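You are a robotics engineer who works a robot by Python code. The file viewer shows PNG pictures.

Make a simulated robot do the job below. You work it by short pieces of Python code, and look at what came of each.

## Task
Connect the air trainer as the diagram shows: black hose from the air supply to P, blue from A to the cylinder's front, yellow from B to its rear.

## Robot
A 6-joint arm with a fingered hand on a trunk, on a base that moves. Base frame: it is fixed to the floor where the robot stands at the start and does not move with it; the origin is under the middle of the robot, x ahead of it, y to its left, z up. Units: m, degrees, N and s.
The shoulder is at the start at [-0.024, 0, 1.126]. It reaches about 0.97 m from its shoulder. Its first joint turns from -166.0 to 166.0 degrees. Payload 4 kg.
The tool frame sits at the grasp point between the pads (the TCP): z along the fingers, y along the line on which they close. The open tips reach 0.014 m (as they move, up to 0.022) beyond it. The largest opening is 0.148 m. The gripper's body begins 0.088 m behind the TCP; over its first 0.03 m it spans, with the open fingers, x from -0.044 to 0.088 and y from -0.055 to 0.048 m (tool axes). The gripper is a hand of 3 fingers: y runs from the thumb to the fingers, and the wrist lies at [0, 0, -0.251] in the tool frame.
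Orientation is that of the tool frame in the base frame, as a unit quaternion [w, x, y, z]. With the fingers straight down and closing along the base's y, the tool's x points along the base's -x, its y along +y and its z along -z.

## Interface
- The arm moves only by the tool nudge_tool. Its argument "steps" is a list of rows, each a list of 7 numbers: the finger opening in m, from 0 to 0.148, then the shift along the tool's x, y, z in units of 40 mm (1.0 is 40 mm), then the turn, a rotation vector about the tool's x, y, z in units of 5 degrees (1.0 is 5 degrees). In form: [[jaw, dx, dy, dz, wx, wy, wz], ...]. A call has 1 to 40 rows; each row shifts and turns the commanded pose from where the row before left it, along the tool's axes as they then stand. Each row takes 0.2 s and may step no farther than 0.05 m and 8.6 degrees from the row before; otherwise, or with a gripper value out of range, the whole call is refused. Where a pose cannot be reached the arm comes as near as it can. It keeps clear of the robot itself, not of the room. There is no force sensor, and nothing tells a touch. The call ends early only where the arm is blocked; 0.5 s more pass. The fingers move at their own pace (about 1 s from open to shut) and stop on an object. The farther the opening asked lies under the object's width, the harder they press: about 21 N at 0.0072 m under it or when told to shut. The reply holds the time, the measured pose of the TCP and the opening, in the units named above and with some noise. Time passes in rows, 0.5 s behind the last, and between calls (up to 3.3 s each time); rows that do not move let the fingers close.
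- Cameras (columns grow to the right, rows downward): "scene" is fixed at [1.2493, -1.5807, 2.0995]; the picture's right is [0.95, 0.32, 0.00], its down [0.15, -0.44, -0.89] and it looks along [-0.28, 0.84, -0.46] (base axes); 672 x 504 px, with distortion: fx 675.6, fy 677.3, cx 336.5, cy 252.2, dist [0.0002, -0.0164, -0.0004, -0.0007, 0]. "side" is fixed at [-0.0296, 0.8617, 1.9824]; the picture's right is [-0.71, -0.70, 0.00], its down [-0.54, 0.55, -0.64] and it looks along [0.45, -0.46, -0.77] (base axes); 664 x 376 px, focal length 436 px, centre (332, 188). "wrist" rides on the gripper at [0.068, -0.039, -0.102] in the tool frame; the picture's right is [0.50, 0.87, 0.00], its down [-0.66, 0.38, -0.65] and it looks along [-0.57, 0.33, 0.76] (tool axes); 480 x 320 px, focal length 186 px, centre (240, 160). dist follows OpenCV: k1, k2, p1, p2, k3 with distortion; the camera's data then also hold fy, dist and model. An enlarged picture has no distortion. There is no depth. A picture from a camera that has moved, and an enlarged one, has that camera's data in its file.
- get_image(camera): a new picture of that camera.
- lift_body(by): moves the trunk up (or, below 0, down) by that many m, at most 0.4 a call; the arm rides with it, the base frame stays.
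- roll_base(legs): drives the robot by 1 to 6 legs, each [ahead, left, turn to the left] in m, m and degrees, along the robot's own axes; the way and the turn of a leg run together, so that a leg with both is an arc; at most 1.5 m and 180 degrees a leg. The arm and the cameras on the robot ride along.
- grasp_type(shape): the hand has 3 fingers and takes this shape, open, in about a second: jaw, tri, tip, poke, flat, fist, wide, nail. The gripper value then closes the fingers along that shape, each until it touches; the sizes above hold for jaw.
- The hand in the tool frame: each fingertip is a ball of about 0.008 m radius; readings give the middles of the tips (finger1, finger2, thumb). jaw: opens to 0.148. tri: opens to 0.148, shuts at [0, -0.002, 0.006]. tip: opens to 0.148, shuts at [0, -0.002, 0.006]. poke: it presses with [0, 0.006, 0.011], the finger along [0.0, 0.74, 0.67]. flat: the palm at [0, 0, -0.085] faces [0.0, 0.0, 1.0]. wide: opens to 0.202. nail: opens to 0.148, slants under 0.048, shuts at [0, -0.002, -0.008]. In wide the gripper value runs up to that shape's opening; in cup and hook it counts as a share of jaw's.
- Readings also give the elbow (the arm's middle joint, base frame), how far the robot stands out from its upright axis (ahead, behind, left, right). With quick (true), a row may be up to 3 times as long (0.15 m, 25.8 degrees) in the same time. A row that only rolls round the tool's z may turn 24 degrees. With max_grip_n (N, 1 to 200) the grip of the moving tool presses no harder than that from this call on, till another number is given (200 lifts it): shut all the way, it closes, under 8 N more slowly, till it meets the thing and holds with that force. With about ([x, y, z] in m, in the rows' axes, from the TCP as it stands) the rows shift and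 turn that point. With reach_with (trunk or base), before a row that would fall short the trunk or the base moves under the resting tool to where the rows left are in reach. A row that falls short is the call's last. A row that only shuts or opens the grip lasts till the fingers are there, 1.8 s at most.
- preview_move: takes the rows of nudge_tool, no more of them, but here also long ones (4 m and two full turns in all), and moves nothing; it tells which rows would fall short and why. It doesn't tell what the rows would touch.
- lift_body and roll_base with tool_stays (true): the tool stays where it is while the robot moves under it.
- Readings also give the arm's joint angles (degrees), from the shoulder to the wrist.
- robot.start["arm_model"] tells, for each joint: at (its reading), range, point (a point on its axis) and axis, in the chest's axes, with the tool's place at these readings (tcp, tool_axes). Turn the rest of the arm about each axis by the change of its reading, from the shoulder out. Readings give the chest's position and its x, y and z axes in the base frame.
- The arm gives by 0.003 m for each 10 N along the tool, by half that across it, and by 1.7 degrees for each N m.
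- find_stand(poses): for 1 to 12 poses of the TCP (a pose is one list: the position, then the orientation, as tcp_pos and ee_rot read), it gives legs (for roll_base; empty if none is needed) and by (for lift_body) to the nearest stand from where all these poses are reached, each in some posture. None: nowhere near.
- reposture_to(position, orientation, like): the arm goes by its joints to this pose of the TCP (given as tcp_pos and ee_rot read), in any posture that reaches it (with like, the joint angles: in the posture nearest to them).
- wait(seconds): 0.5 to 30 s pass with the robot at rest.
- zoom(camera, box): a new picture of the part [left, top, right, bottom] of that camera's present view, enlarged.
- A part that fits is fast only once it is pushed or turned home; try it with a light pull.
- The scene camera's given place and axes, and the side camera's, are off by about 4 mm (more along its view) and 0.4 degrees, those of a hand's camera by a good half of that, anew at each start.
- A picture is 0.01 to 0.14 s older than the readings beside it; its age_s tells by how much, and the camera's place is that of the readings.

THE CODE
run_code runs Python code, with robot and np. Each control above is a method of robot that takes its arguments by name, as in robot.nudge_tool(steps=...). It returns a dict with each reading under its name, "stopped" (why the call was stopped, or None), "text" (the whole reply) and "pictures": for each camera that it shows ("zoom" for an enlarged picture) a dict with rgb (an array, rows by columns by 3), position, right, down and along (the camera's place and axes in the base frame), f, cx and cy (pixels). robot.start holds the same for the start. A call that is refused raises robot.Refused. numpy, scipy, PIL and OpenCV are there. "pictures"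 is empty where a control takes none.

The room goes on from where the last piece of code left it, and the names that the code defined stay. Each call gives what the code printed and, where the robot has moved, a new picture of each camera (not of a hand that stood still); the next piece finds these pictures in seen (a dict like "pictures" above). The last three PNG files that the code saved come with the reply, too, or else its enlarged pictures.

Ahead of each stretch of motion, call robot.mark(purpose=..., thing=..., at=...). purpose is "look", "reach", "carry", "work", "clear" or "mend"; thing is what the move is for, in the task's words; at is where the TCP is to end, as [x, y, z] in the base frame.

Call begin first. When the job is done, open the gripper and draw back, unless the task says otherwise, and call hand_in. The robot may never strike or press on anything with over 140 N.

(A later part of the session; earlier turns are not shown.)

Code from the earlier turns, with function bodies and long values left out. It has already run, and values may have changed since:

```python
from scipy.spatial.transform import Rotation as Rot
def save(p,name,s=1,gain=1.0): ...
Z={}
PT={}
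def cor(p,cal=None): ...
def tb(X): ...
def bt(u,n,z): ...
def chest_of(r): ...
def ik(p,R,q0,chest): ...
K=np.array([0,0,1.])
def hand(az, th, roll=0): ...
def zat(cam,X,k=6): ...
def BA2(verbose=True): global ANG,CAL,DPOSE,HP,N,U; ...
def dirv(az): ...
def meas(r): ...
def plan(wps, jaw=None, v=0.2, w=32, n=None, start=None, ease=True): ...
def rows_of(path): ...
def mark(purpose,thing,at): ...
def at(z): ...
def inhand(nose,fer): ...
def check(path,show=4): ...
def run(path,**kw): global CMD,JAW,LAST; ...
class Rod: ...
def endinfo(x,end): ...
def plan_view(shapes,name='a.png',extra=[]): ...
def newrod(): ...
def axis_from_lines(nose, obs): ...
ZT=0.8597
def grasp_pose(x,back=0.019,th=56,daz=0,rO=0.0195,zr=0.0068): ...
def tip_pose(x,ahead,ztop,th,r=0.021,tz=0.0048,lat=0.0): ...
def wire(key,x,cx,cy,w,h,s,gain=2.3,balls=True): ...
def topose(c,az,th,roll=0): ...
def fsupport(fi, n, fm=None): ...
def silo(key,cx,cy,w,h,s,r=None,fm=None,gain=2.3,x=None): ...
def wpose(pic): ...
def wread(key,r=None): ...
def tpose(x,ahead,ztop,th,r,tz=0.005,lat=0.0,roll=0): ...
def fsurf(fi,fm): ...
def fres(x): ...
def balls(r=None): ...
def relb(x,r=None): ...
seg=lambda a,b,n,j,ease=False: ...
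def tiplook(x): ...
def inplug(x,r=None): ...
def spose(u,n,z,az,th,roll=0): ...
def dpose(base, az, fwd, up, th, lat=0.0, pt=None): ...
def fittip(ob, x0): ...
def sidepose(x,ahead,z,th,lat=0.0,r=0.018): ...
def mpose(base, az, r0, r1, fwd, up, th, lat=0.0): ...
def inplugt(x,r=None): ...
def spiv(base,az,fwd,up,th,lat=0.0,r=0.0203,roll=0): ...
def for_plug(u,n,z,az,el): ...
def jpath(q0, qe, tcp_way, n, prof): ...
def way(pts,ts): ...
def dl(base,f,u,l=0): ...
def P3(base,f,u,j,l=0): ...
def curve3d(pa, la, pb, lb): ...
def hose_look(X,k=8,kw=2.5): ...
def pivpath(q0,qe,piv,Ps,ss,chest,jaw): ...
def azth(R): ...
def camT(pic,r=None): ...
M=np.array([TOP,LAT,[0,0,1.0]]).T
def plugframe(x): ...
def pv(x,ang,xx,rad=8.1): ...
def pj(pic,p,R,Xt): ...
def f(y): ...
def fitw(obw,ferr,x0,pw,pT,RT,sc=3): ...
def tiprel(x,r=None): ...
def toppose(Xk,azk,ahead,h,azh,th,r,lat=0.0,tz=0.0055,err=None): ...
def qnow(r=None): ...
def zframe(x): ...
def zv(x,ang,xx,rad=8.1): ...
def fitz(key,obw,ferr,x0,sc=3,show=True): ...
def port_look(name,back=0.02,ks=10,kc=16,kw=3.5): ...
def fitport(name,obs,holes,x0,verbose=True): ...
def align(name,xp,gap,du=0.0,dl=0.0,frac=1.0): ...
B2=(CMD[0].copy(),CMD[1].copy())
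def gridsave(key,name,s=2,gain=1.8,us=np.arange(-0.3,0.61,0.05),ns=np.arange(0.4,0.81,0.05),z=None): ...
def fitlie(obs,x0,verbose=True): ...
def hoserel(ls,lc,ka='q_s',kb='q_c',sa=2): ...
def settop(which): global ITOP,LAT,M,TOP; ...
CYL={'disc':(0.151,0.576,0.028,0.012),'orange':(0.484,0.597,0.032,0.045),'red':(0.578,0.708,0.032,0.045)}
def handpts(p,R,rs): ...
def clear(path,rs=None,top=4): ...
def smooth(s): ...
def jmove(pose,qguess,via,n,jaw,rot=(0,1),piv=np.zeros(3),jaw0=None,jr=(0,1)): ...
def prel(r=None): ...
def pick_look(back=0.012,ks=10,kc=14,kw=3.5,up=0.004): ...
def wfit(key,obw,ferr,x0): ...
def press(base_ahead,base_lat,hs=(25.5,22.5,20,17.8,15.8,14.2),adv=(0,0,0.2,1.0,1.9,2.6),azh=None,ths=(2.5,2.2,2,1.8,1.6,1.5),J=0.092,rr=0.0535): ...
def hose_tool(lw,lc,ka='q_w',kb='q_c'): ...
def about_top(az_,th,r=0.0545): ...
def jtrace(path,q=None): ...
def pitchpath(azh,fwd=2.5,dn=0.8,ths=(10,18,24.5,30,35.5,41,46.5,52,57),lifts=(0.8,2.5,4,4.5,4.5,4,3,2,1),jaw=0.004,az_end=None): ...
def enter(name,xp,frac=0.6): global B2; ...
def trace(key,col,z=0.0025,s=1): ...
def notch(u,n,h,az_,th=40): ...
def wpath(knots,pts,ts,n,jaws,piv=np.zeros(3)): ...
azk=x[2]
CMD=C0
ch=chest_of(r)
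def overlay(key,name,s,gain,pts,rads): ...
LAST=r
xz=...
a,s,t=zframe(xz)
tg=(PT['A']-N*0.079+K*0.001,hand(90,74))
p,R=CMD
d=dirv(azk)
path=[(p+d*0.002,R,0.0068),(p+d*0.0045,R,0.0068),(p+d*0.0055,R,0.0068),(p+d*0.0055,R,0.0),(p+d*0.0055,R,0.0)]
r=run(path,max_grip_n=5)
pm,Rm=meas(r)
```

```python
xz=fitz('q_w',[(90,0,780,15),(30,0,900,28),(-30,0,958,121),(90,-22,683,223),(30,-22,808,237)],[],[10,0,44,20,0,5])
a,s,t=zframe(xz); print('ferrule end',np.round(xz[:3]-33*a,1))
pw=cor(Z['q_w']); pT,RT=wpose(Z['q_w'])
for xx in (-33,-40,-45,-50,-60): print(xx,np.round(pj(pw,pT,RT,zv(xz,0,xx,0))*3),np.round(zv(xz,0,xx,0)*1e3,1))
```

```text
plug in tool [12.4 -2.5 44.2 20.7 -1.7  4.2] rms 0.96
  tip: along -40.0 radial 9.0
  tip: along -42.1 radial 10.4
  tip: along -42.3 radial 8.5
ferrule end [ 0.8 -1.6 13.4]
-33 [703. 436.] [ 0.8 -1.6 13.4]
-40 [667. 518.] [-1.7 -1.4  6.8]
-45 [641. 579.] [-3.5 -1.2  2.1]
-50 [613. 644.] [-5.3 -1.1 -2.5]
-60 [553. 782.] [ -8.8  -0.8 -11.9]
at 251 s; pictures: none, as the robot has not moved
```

```python
ch=chest_of(LAST)
def port_pose(name,xz,gap,roll=0.0):
    """pose that puts the plug (pose xz in the hand) square before the port, nose gap mm away"""
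    a,s,t=zframe(xz); at=M@a; tt=M@t
    Rp=np.array([tt,np.cross(at,tt),at]).T
    up=Rot.from_rotvec(N*np.radians(roll)).apply(K)
    R=np.array([up,np.cross(N,up),N]).T@Rp.T
    return PT[name]-N*gap*1e-3-R@(M@((xz[:3]+15*a)*1e-3)),R
xe=xz.copy(); xe[3]=17; xe[0]=9.5; xe[4]=0;xe[1]=-1.2
tg=port_pose('A',xe,18); print(tb(tg[0]),azth(tg[1]))
qe=ik(*tg,np.array([-22,44,0,128,22,-74,57.]),ch)[0]; print(np.round(qe,1))
JAW=0.0
path=wpath([(94,42,-101),(62,-8,-30),(30,-60,42),qe[4:]],[bt(-0.088,0.515,ZT+0.075),bt(-0.005,0.595,ZT+0.135),bt(0.072,0.660,ZT+0.095),tg[0]],[0.2,0.5,0.8,1.0],22,[0,0,0,0])
CYL['blk2']=(0.0,0.66,0.015,0.058); CYL['blkP']=(0.016,0.72,0.015,0.069)
clear(path,top=6)
for p,R,j in path: print(np.round(tb(p)-[0,0,ZT],3),[float(v) for v in azth(R)],np.round(tb(p+R@M@np.array([17,0,58])*1e-3)-[0,0,ZT],3))
print(robot.preview_move(steps=rows_of(path))['text'][:200])
```

```text
[0.0874 0.6829 0.9233] (np.float64(90.0), np.float64(73.0), np.float64(0.0))
[-22.   42.4   0.  128.8  22.3 -72.4  56.5]
end q [-22.   42.4   0.  128.8  22.3 -72.4  56.5] max step [ 2.   3.7  0.   1.4  5.9  9.1 13.4] row mm/deg [9.0, 13.0, 16.0, 15.0, 14.0, 18.0, 21.0, 23.0, 23.0, 21.0, 18.0, 17.0, 18.0, 19.0, 18.0, 17.0, 14.0, 12.0, 12.0, 12.0, 9.0, 5.0] [1.0, 2.0, 3.0, 3.0, 4.0, 6.0, 8.0, 9.0, 10.0, 10.0, 9.0, 8.0, 9.0, 9.0, 8.0, 8.0, 6.0, 4.0, 4.0, 3.0, 2.0, 1.0]
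clear mm: [('table', 14, 0, 'fing'), ('y1', 18, 0, 'fing'), ('y1h', 18, 0, 'fing'), ('blk2', 28, 21, 'fing'), ('disc', 37, 21, 'body'), ('blkP', 45, 21, 'fing')]
[-0.1    0.498  0.03 ] [-179.7, 56.4, 0.8] [-0.158  0.498  0.012]
[-0.098  0.502  0.043] [-179.8, 54.9, 2.1] [-0.155  0.502  0.023]
[-0.094  0.507  0.057] [180.0, 52.6, 3.7] [-0.151  0.508  0.035]
[-0.09   0.513  0.07 ] [179.5, 50.0, 5.3] [-0.145  0.515  0.046]
[-0.084  0.519  0.082] [178.5, 47.0, 6.6] [-0.138  0.524  0.055]
[-0.075  0.529  0.093] [175.6, 42.7, 7.1] [-0.126  0.537  0.063]
[-0.063  0.542  0.106] [170.4, 37.9, 7.8] [-0.11   0.554  0.071]
[-0.048  0.555  0.117] [163.1, 33.7, 9.5] [-0.091  0.575  0.079]
[-0.033  0.569  0.126] [154.6, 31.2, 12.2] [-0.07   0.596  0.086]
[-0.018  0.583  0.133] [145.5, 30.9, 15.4] [-0.049  0.617  0.093]
[-0.005  0.595  0.135] [137.0, 32.5, 18.3] [-0.03   0.635  0.097]
[0.008 0.606 0.133] [128.6, 35.7, 20.7] [-0.012  0.651  0.099]
[0.021 0.617 0.129] [119.3, 40.8, 21.9] [0.007 0.667 0.099]
[0.035 0.628 0.123] [110.4, 47.2, 21.4] [0.026 0.682 0.098]
[0.048 0.638 0.115] [102.9, 53.8, 18.9] [0.042 0.695 0.096]
[0.059 0.647 0.107] [97.5, 59.5, 15.1] [0.056 0.706 0.093]
[0.068 0.656 0.099] [94.1, 63.8, 11.2] [0.066 0.715 0.089]
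[0.074 0.663 0.092] [92.4, 66.7, 8.2] [0.073 0.723 0.085]
[0.079 0.67  0.084] [91.2, 69.1, 5.3] [0.078 0.73  0.079]
[0.083 0.676 0.075] [90.5, 71.1, 2.7] [0.083 0.736 0.072]
[0.086 0.681 0.068] [90.1, 72.4, 0.8] [0.086 0.741 0.066]
[0.087 0.683 0.064] [90.0, 73.0, -0.0] [0.087 0.743 0.063]
every row is in reach
fingertips at the last pose, as now bent (base frame): [[0.509, 0.473, 0.929], [0.514, 0.467, 0.916], [0.5, 0.479, 0.916]]
at 251 s; pictures: scene, wrist, side
```

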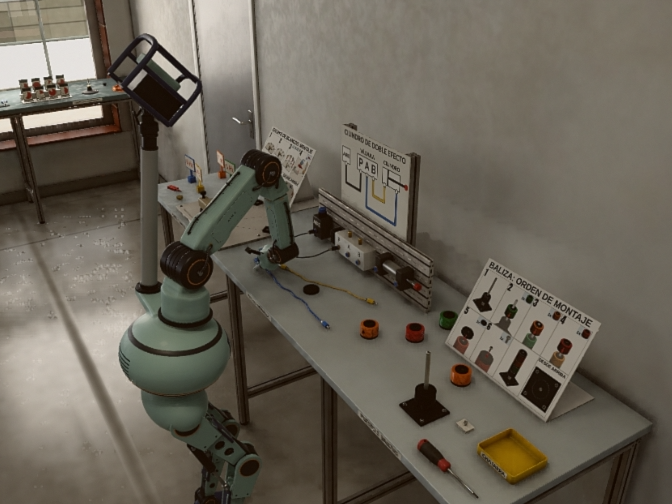

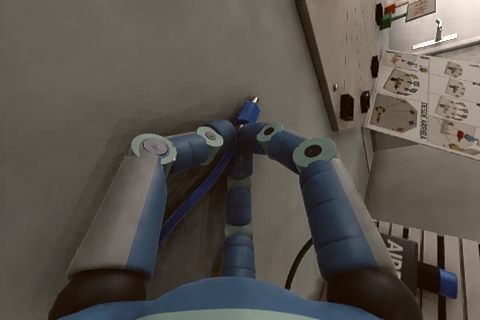

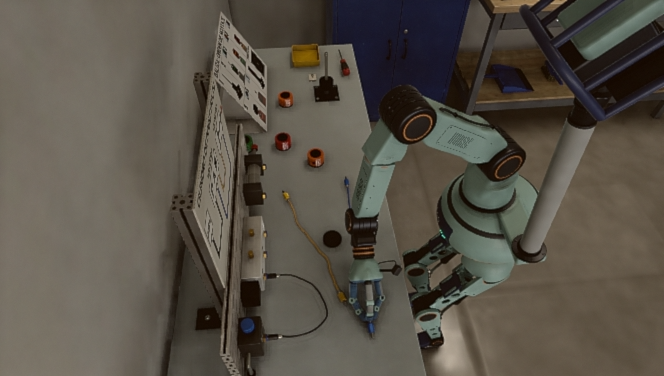

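```python
mark('carry','blue hose',path[-1][0])
r=run(path,quick=True,max_grip_n=5); ch=chest_of(r)
port_look('A',0.035,8,14,3)
```

```text
t 255.7 stopped None tcp [ 87.7684 682.3723 922.9   ] err mm [ 0.3462 -0.5501 -0.4397] err deg [ 0.17 -0.2   0.16]
 grip 0.0041 tips(top,lat,z) [[5.5, 0.5, 3.4], [-4.7, 8.0, 5.9], [-5.2, -9.4, 5.4]] q [-21.9, 42.5, 0.0, 129.1, 21.9, -72.9, 56.6]
at 256 s; pictures: scene, wrist, side, a.png, b.png, c.png
```

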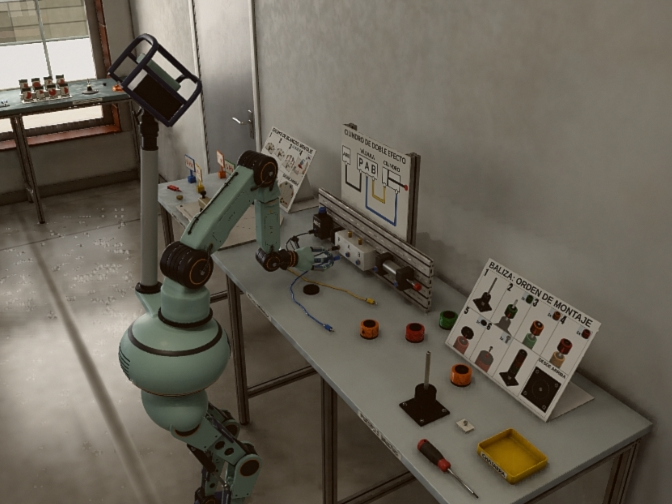

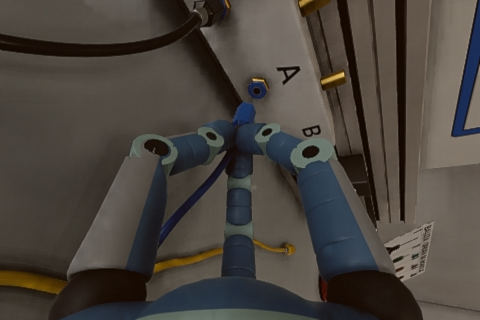

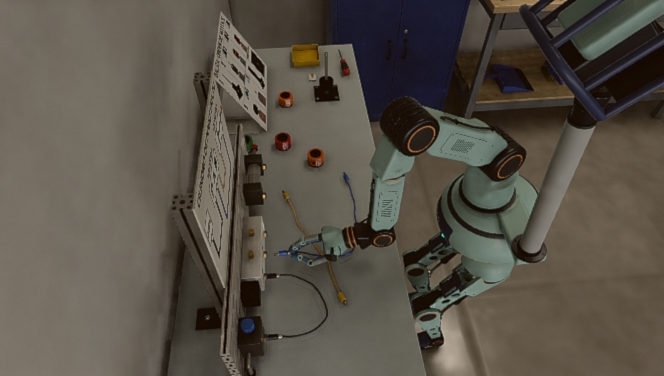

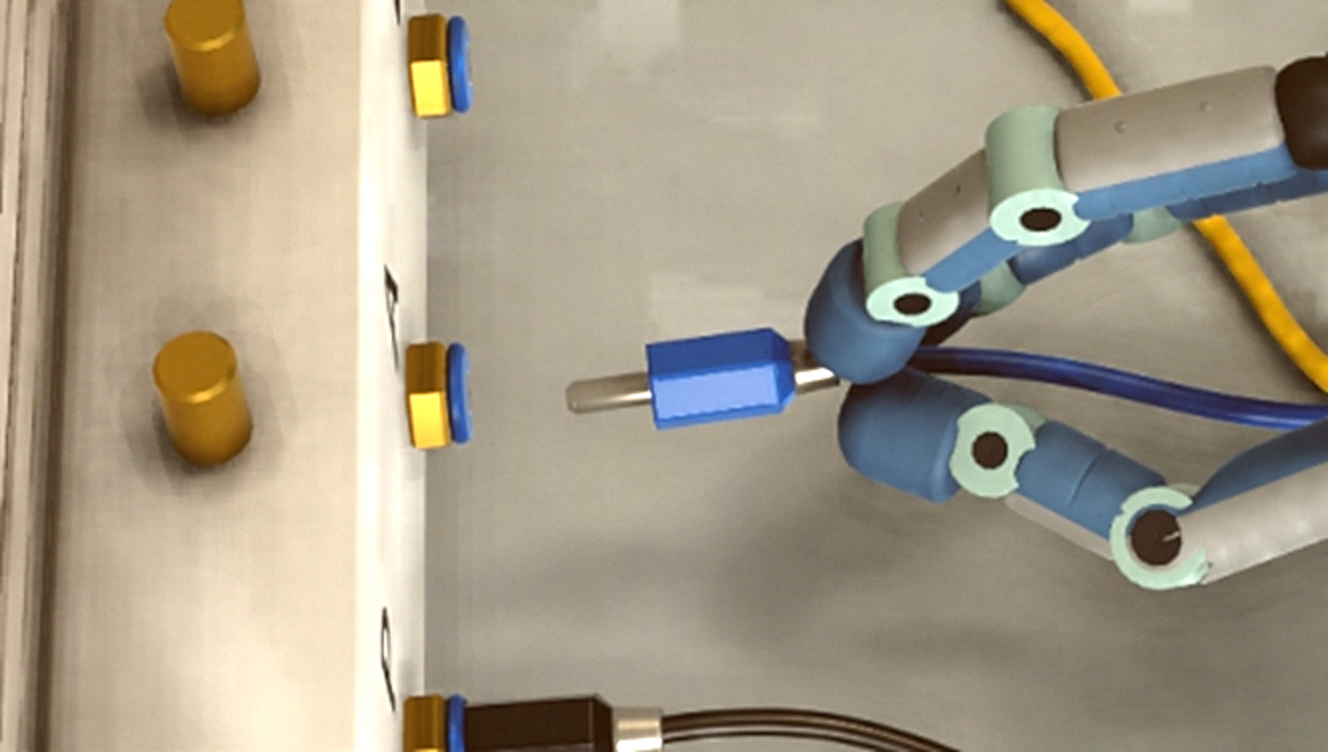

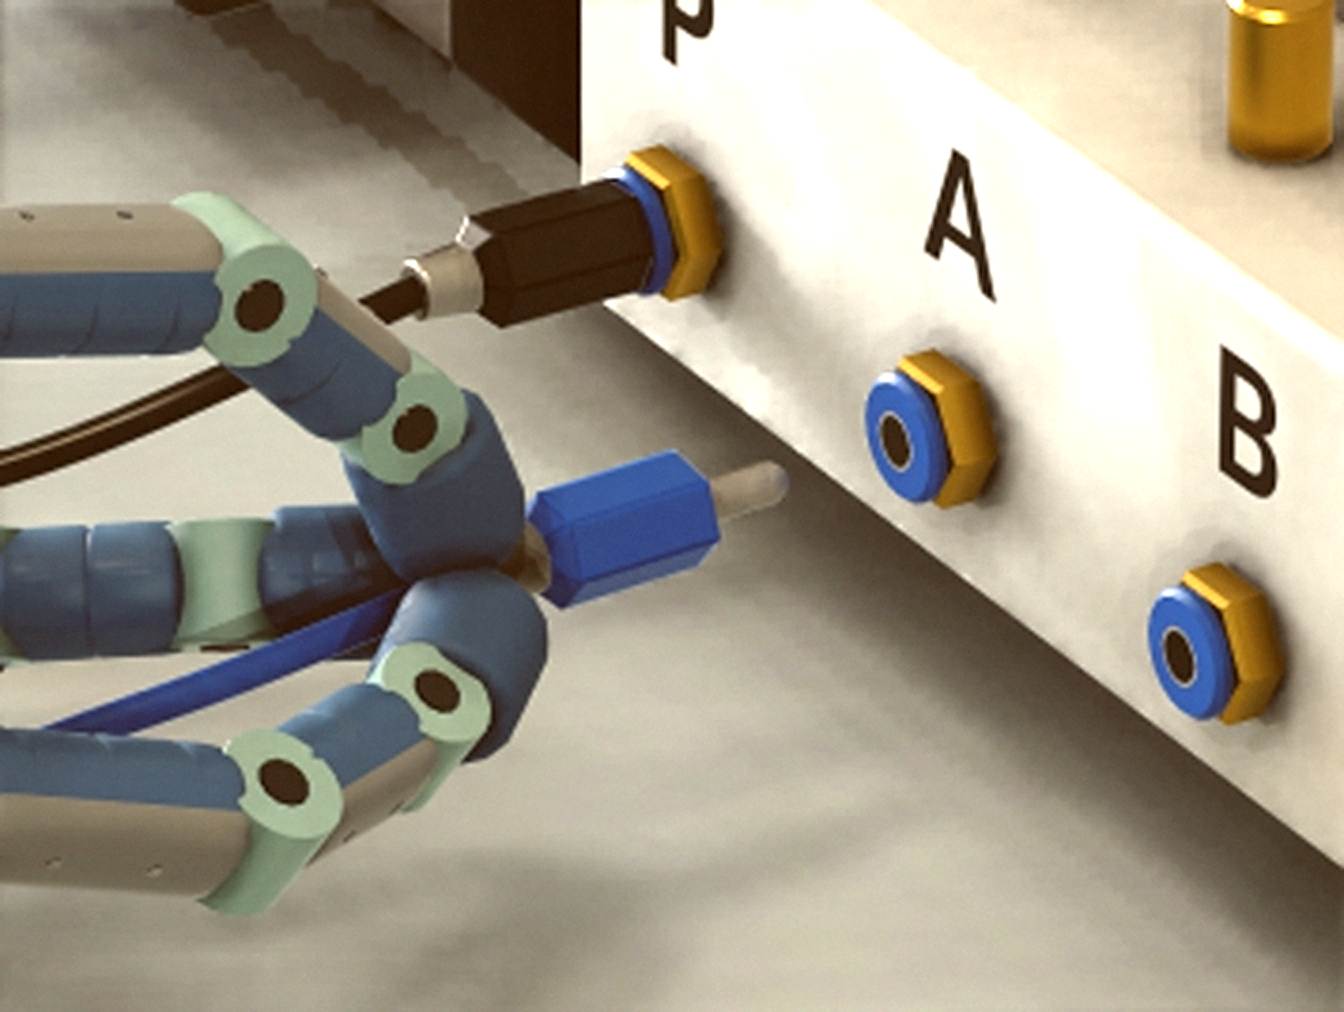

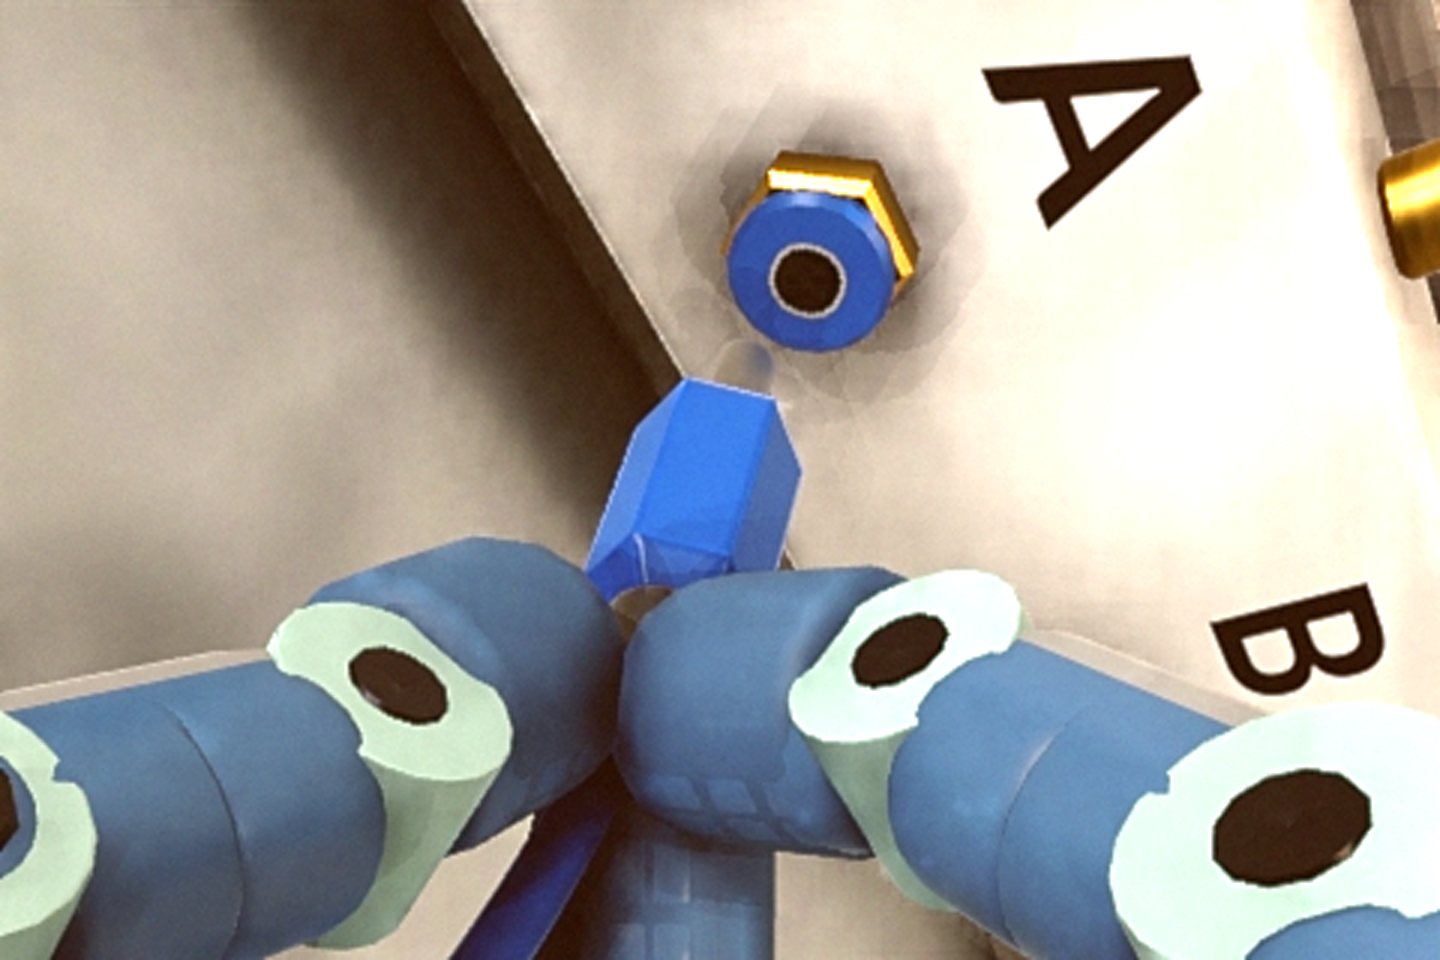

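```python
obs={'q_w':[(150,0,8.1,636,428),(90,0,8.1,686,378),(30,0,8.1,774,399),(-30,0,8.1,802,470),(90,-22,8.1,638,535),(30,-22,8.1,731,560)],
     'q_c':[(0,15,0,779,481)],
     'q_s':[(0,15,0,568,398),(0,0,0,651,386),(0,-22,0,778,371)]}
holes={'q_w':(807,279),'q_c':(896,440),'q_s':(467,393)}
xp=fitport('A',obs,holes,[0,0,-33,0,0,0])
xp2=fitport('A',{'q_w':obs['q_w']},holes,[0,0,-33,0,0,0])
w=align('A',xp,4.5); print(tb(w[0]),azth(w[1]))
```

```text
offsets px {'q_w': array([ 10.8, -12.5]), 'q_c': array([0.5, 0.4]), 'q_s': array([1.1, 1.8])} rms 1.45
hex front (up,lat,n) [ -1.7  -0.8 -32.4] tilt up/lat [-1.1 -4.1] roll -9.9 nose [ -2.   -1.9 -17.4]
offsets px {'q_w': array([ 10.8, -12.5])} rms 0.71
hex front (up,lat,n) [ -1.9  -0.7 -31.9] tilt up/lat [-1.  -4.8] roll -9.8 nose [ -2.1  -1.9 -17. ]
[0.0849 0.6957 0.9242] (np.float64(85.9), np.float64(74.1), np.float64(-0.0))
at 256 s; pictures: none, as the robot has not moved
```

```python
path=plan([w],0.0,v=0.04,w=12); print(len(path)); clear(path)
mark('carry','blue hose',w[0])
r=run(path,max_grip_n=5)
port_look('A',0.015,12,22,4.5)
```

```text
4
clear mm: [('blk2', 18, 3, 'fing'), ('blkP', 33, 3, 'fing'), ('disc', 38, 0, 'body'), ('table', 40, 3, 'body')]
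t 257.4 stopped None tcp [ 85.8627 695.7524 925.1   ] err mm [0.9582 0.0607 0.9472] err deg [-0.21  0.01  0.13]
 grip 0.004 tips(top,lat,z) [[5.5, 0.5, 3.4], [-4.7, 8.0, 5.9], [-5.2, -9.4, 5.4]] q [-24.1, 43.4, 0.0, 125.5, 28.8, -71.6, 55.1]
at 257 s; pictures: scene, wrist, side, a.png, b.png, c.png
```

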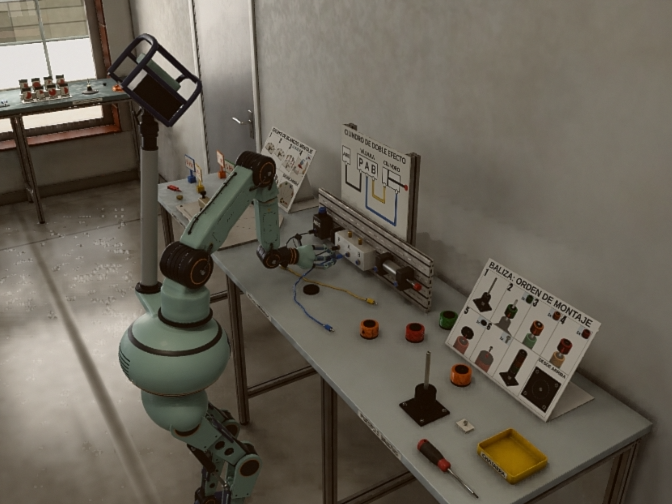

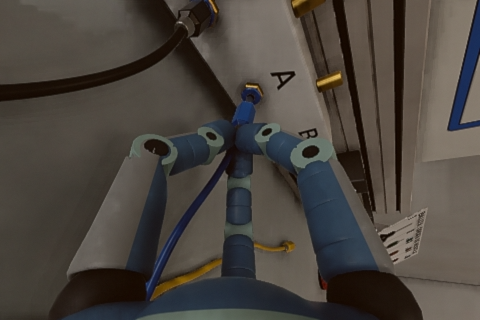

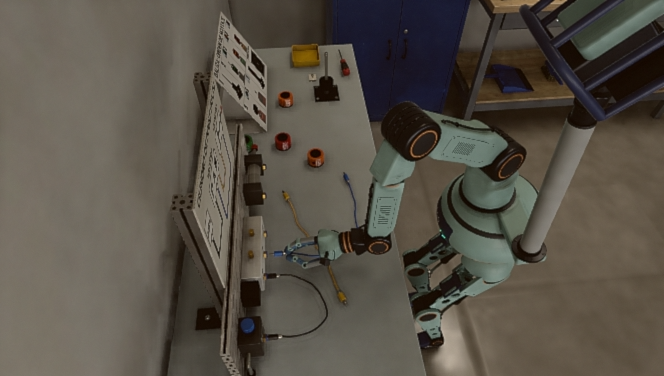

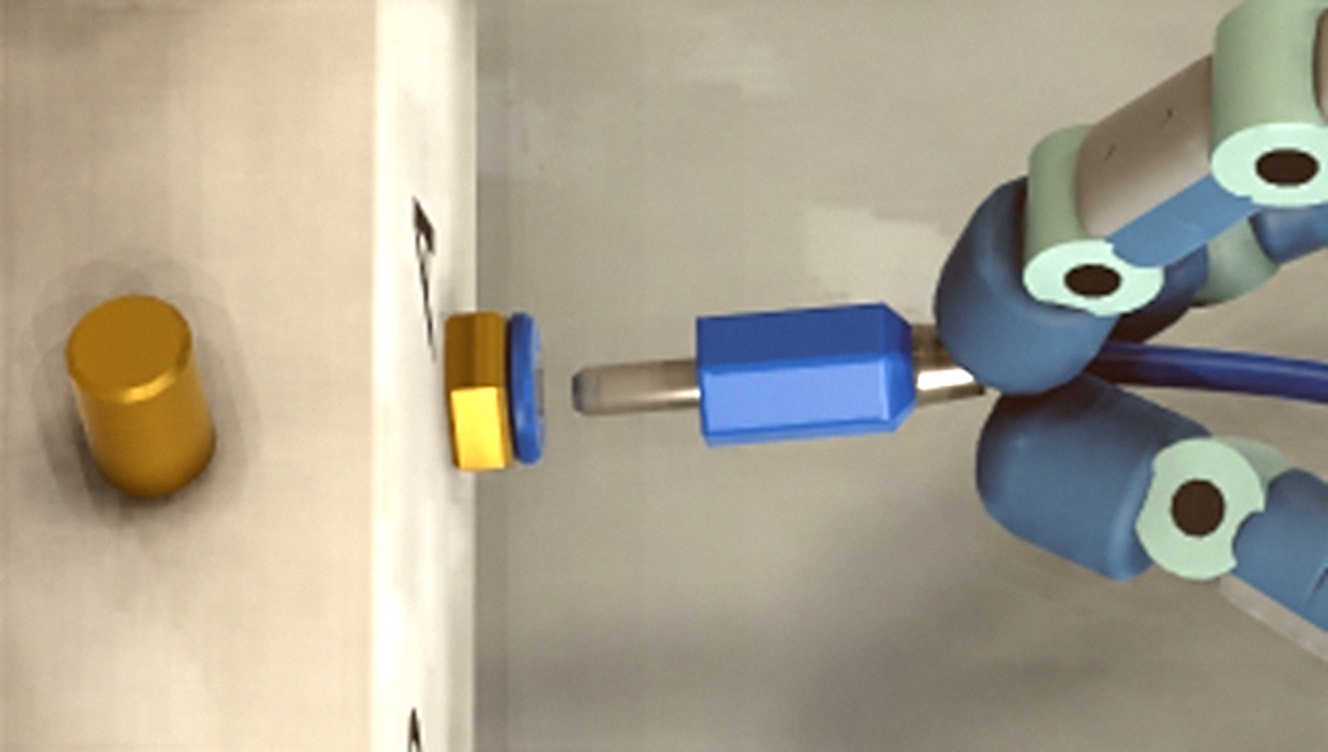

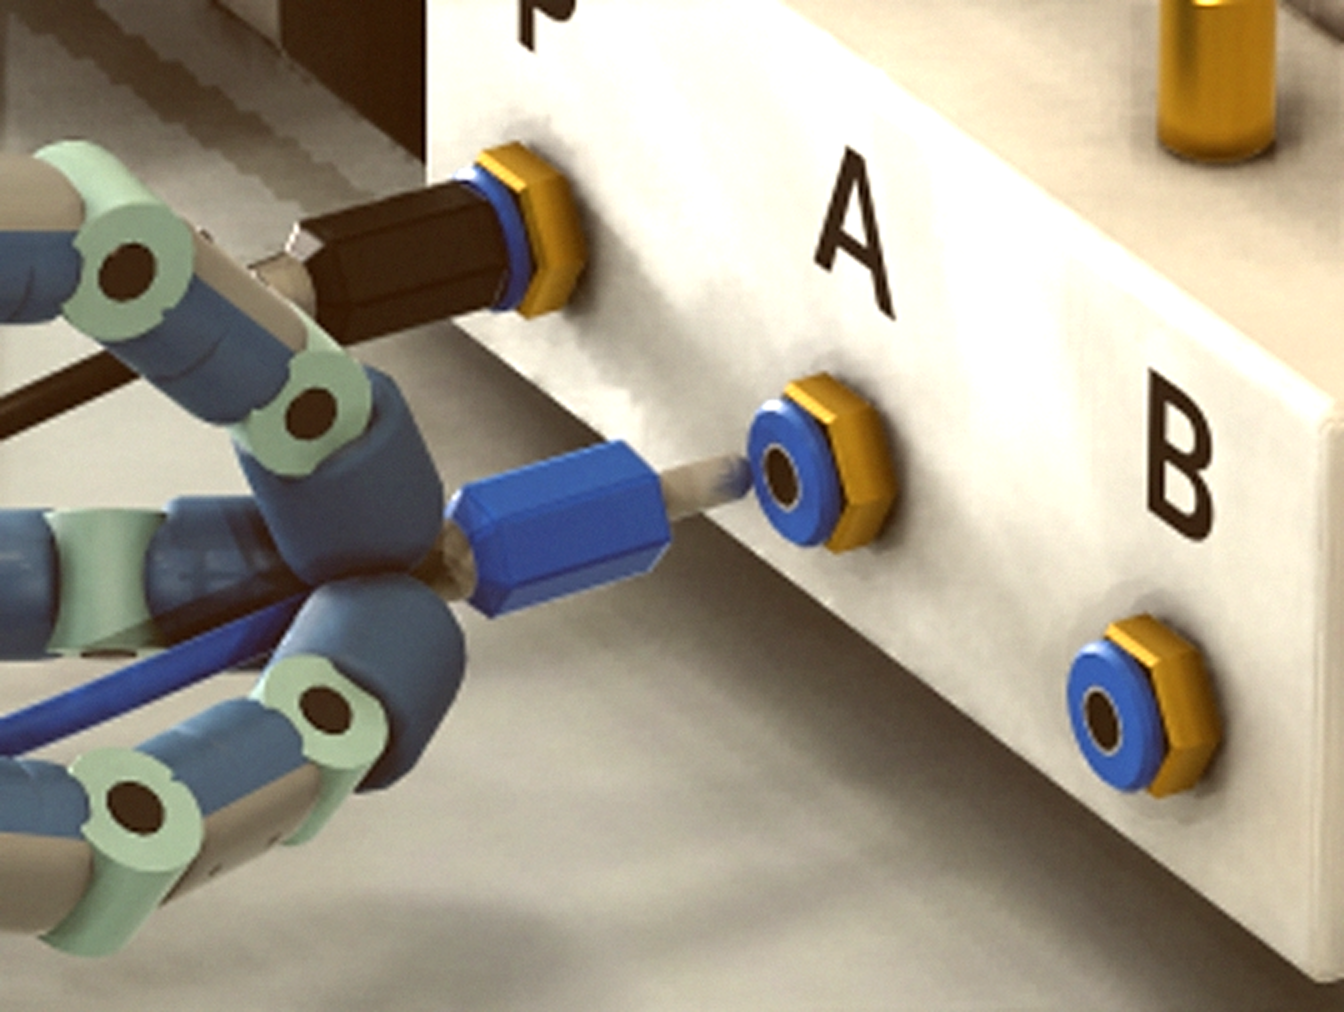

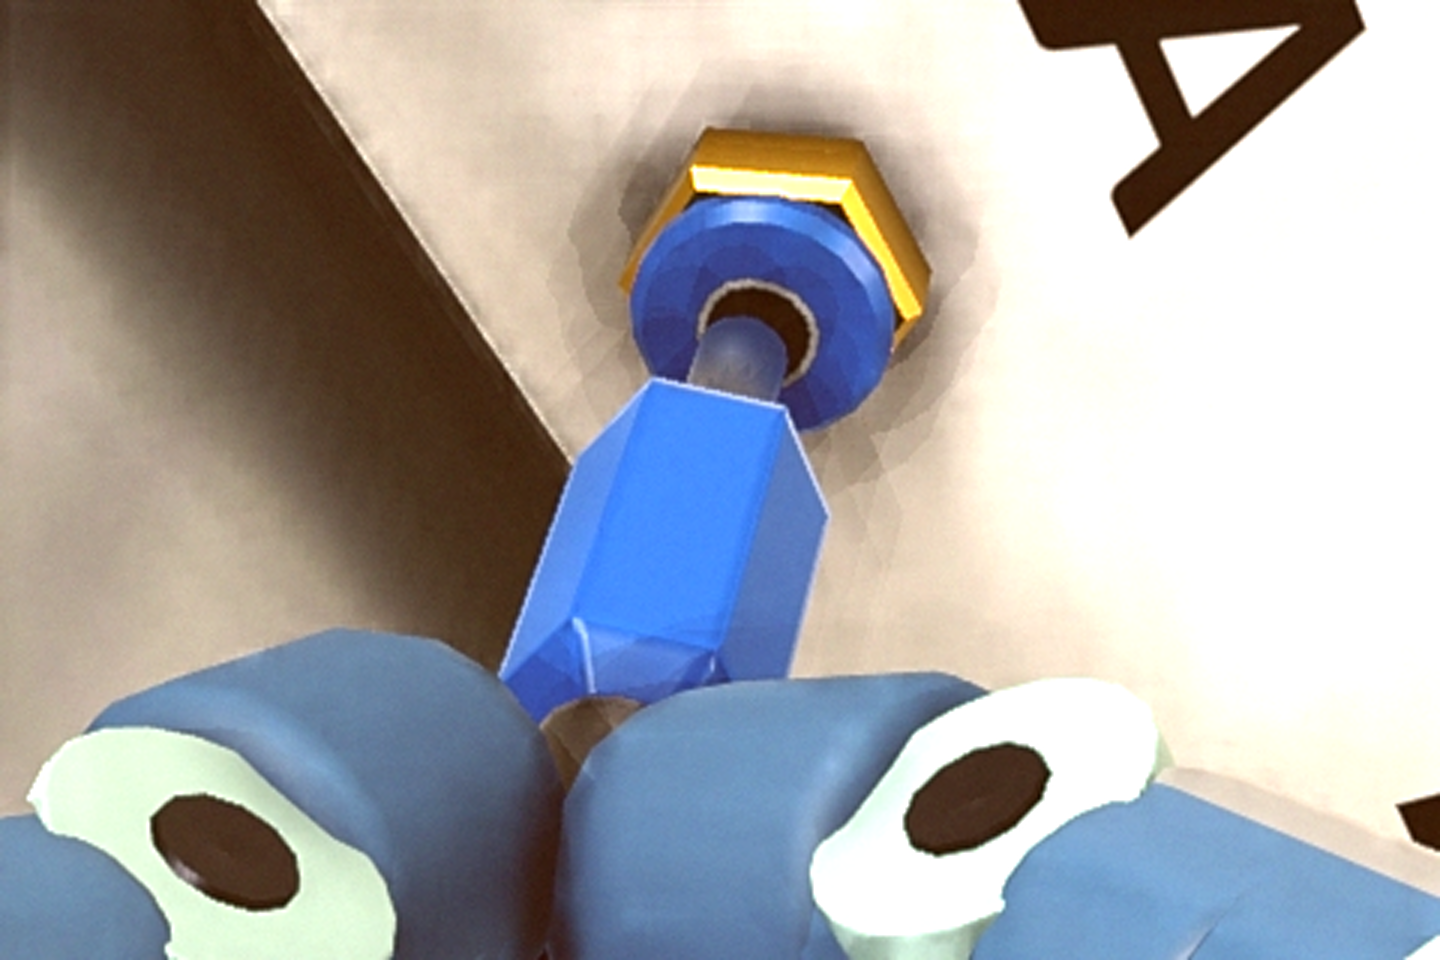

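```python
obs={'q_w':[(150,0,8.1,574,460),(90,0,8.1,652,378),(30,0,8.1,785,406),(-30,0,8.1,829,515),(90,-22,8.1,576,617),(30,-22,8.1,719,648)],
     'q_c':[(0,15,0,742,474)],
     'q_s':[(0,15,0,573,392),(0,0,0,700,382),(0,-22,0,890,367)]}
holes={'q_w':(758,336),'q_c':(781,476),'q_s':(540,388)}
xp=fitport('A',obs,holes,[0,0,-20,0,0,-10])
xp2=fitport('A',{'q_w':obs['q_w']},holes,[0,0,-20,0,0,-10])
```

```text
offsets px {'q_w': array([-2.4, -7.4]), 'q_c': array([0. , 1.6]), 'q_s': array([4.1, 2.4])} rms 1.19
hex front (up,lat,n) [  0.8  -1.7 -19.1] tilt up/lat [-0.3 -0.2] roll -7.8 nose [ 0.7 -1.8 -4.1]
offsets px {'q_w': array([-2.4, -7.4])} rms 0.66
hex front (up,lat,n) [  0.8  -1.8 -19.2] tilt up/lat [-0.4 -0.3] roll -8.0 nose [ 0.7 -1.9 -4.2]
at 257 s; pictures: none, as the robot has not moved
```

```python
path=enter('A',xp); print([np.round(tb(p[0]),4) for p in path])
mark('carry','blue hose',path[-1][0])
r=run(path,max_grip_n=5)
port_look('A',0.015,12,22,4.5)
```

```text
[array([0.0865, 0.6977, 0.9233]), array([0.0865, 0.7002, 0.9233]), array([0.0865, 0.7027, 0.9233]), array([0.0865, 0.7057, 0.9233]), array([0.0865, 0.7087, 0.9233])]
t 258.9 stopped None tcp [ 88.2716 708.1717 923.1   ] err mm [ 1.7491 -0.5701 -0.1516] err deg [-0.02 -0.26  0.13]
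 grip 0.0041 tips(top,lat,z) [[5.5, 0.5, 3.4], [-4.7, 8.0, 5.9], [-5.2, -9.4, 5.4]] q [-23.1, 44.2, 0.0, 123.4, 28.0, -70.8, 54.4]
at 259 s; pictures: scene, wrist, side, a.png, b.png, c.png
```

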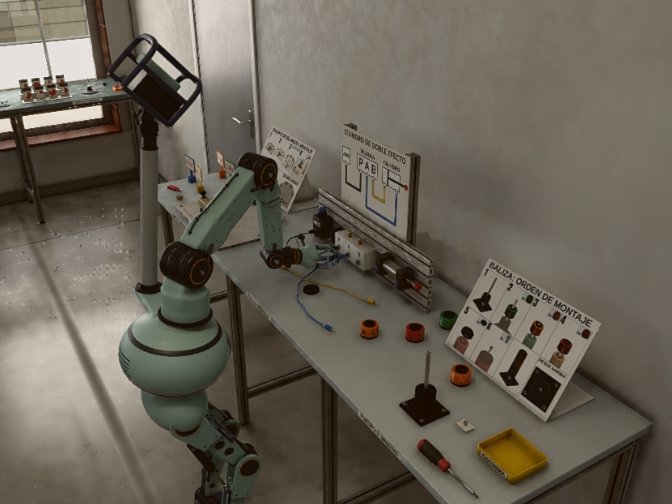

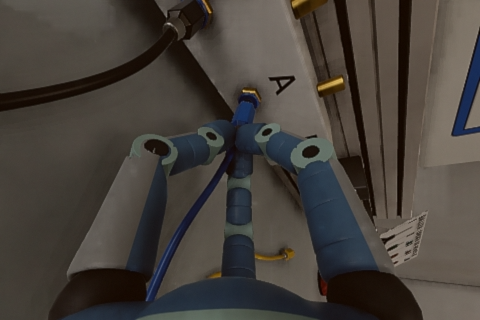

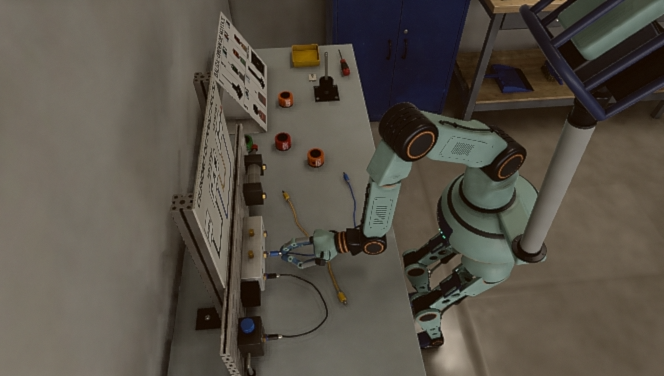

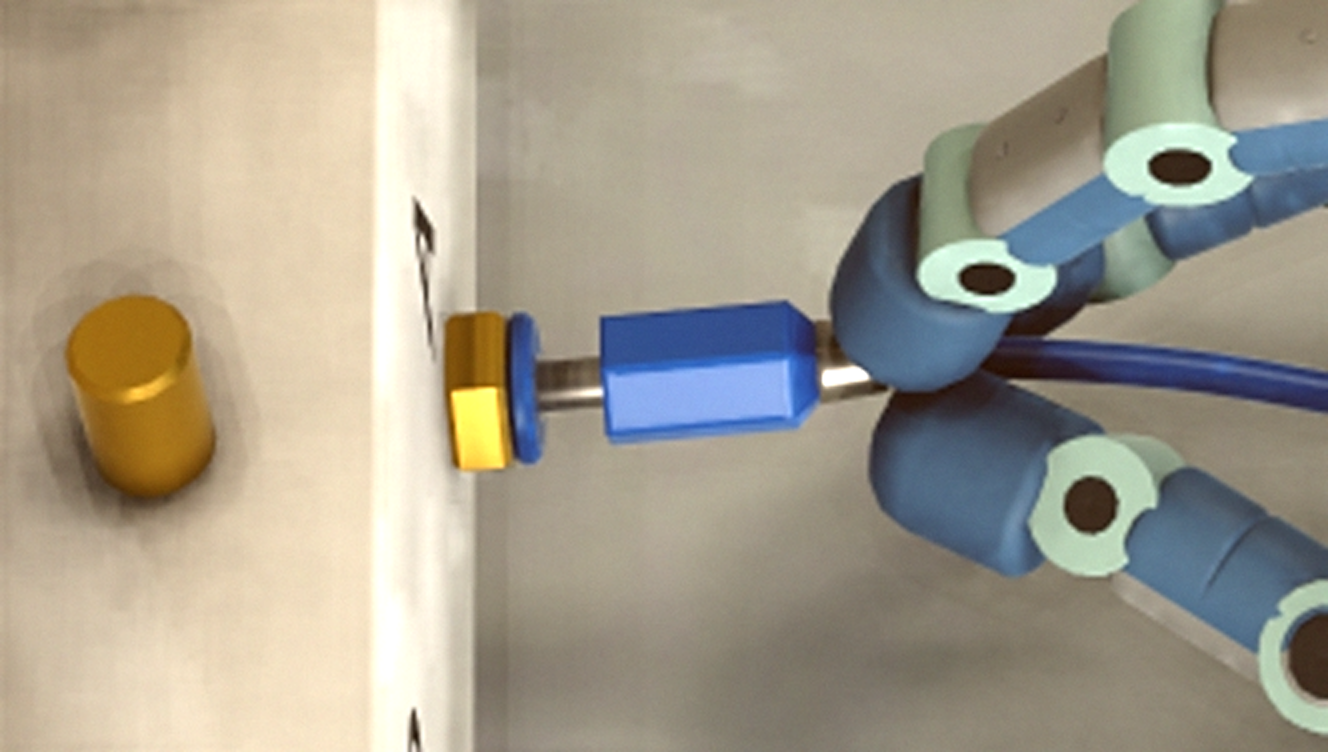

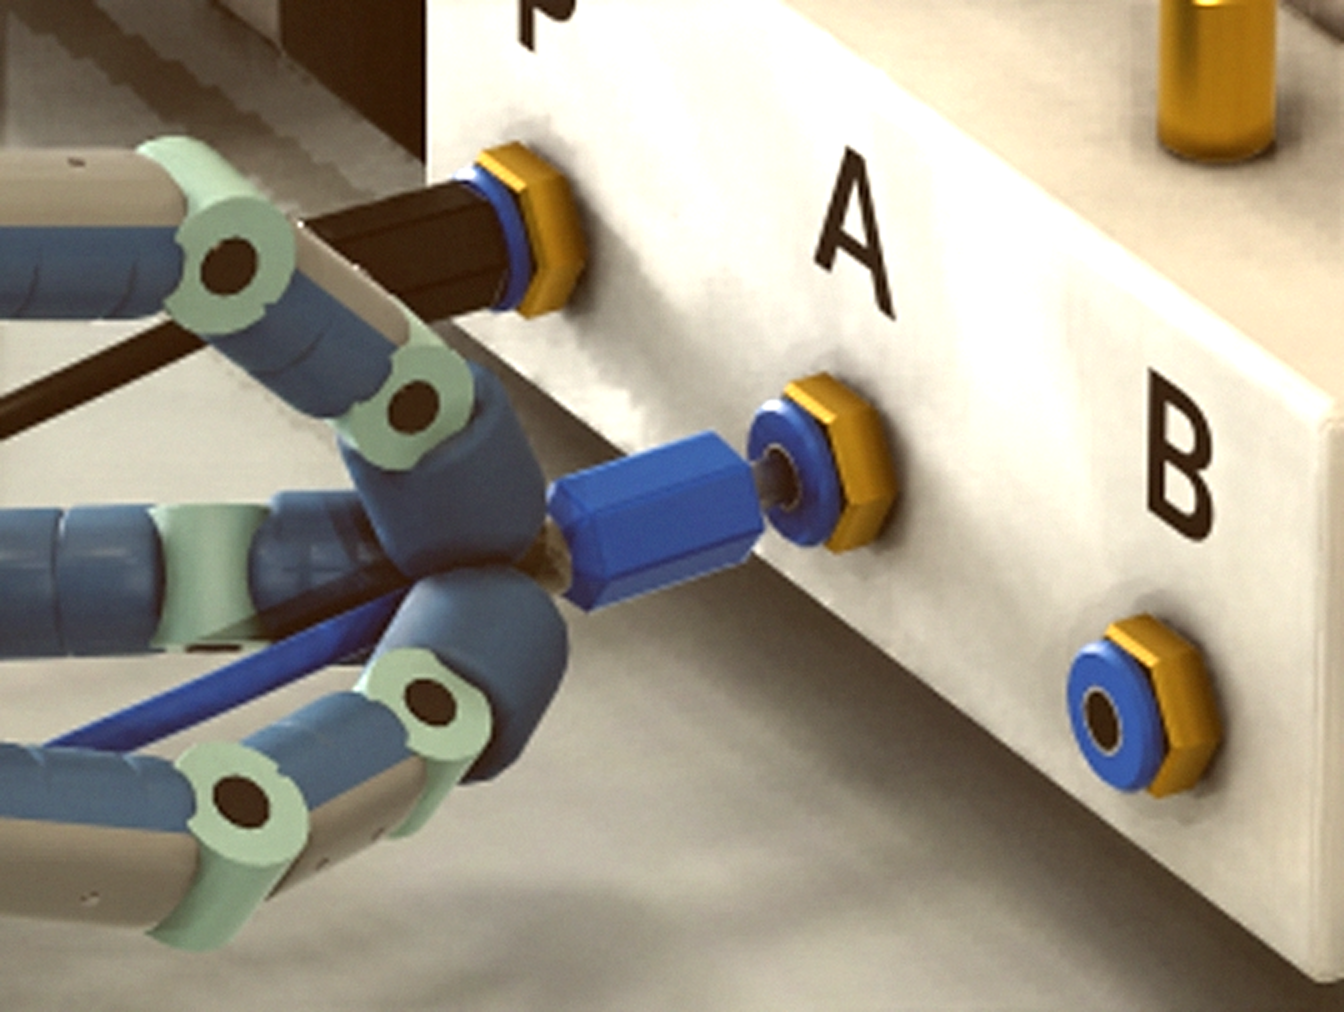

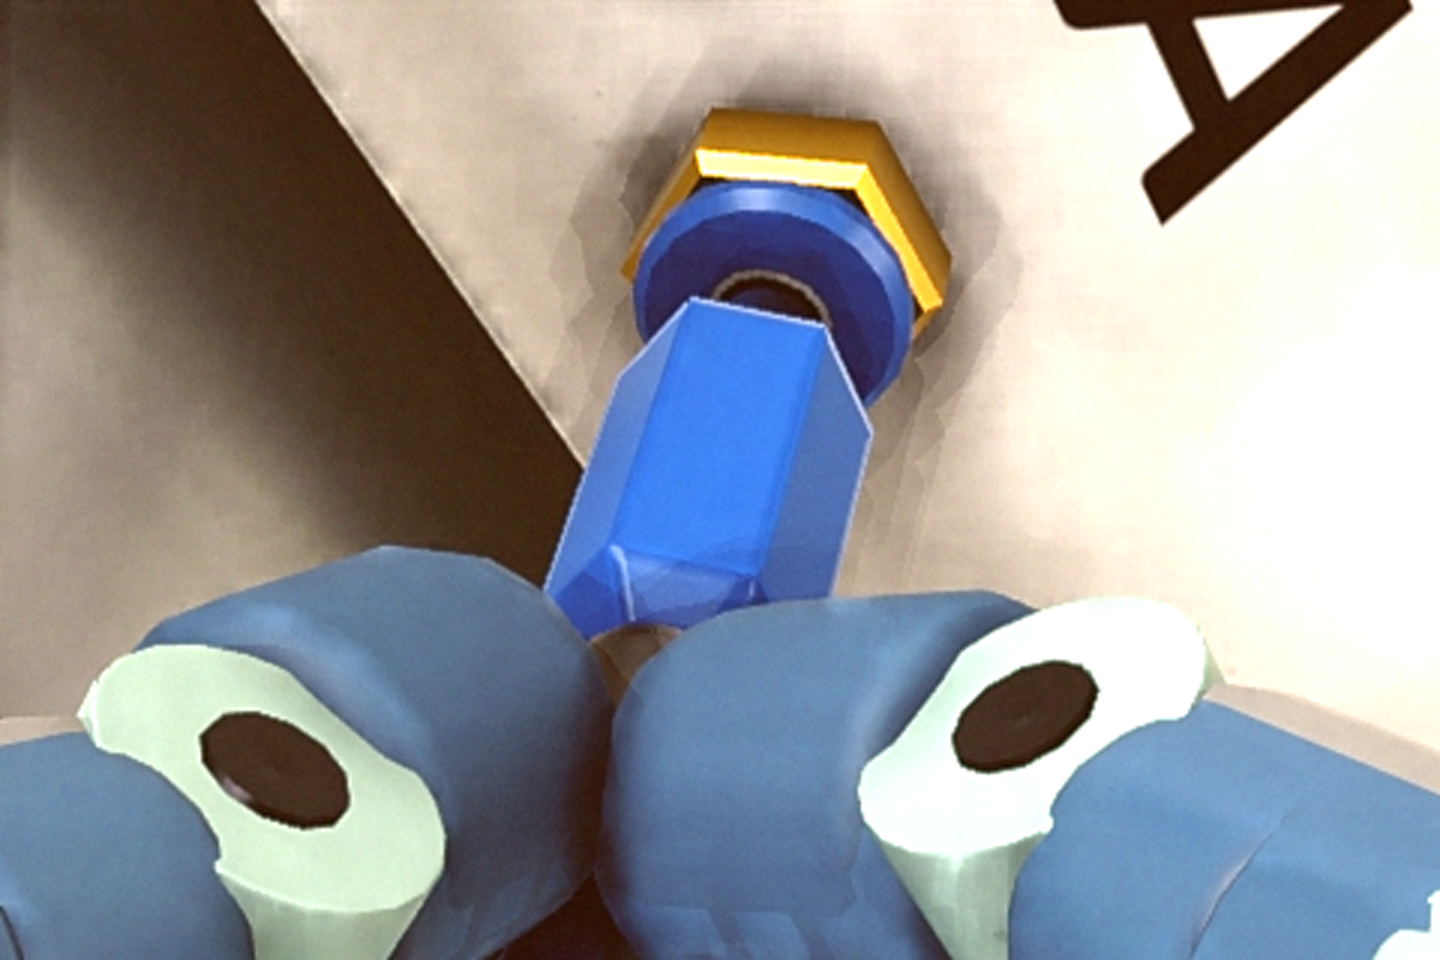

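```python
path=[(B2[0]+N*d*1e-3,B2[1],0.0) for d in (9.5,10.5,13,16,19,21.5,23.5)]
mark('work','blue hose',path[-1][0])
r=run(path,max_grip_n=14)
port_look('A',0.015,12,22,4.5)
```

```text
t 260.6 stopped None tcp [ 85.6737 716.2896 924.5   ] err mm [-0.8488 -6.9521  1.2484] err deg [-0.02 -0.26  0.13]
 grip 0.004 tips(top,lat,z) [[5.2, 0.6, 3.7], [-4.1, 7.0, 5.6], [-5.1, -8.8, 6.4]] q [-22.7, 44.3, 0.0, 121.6, 27.8, -69.1, 53.6]
at 261 s; pictures: scene, wrist, side, a.png, b.png, c.png
```

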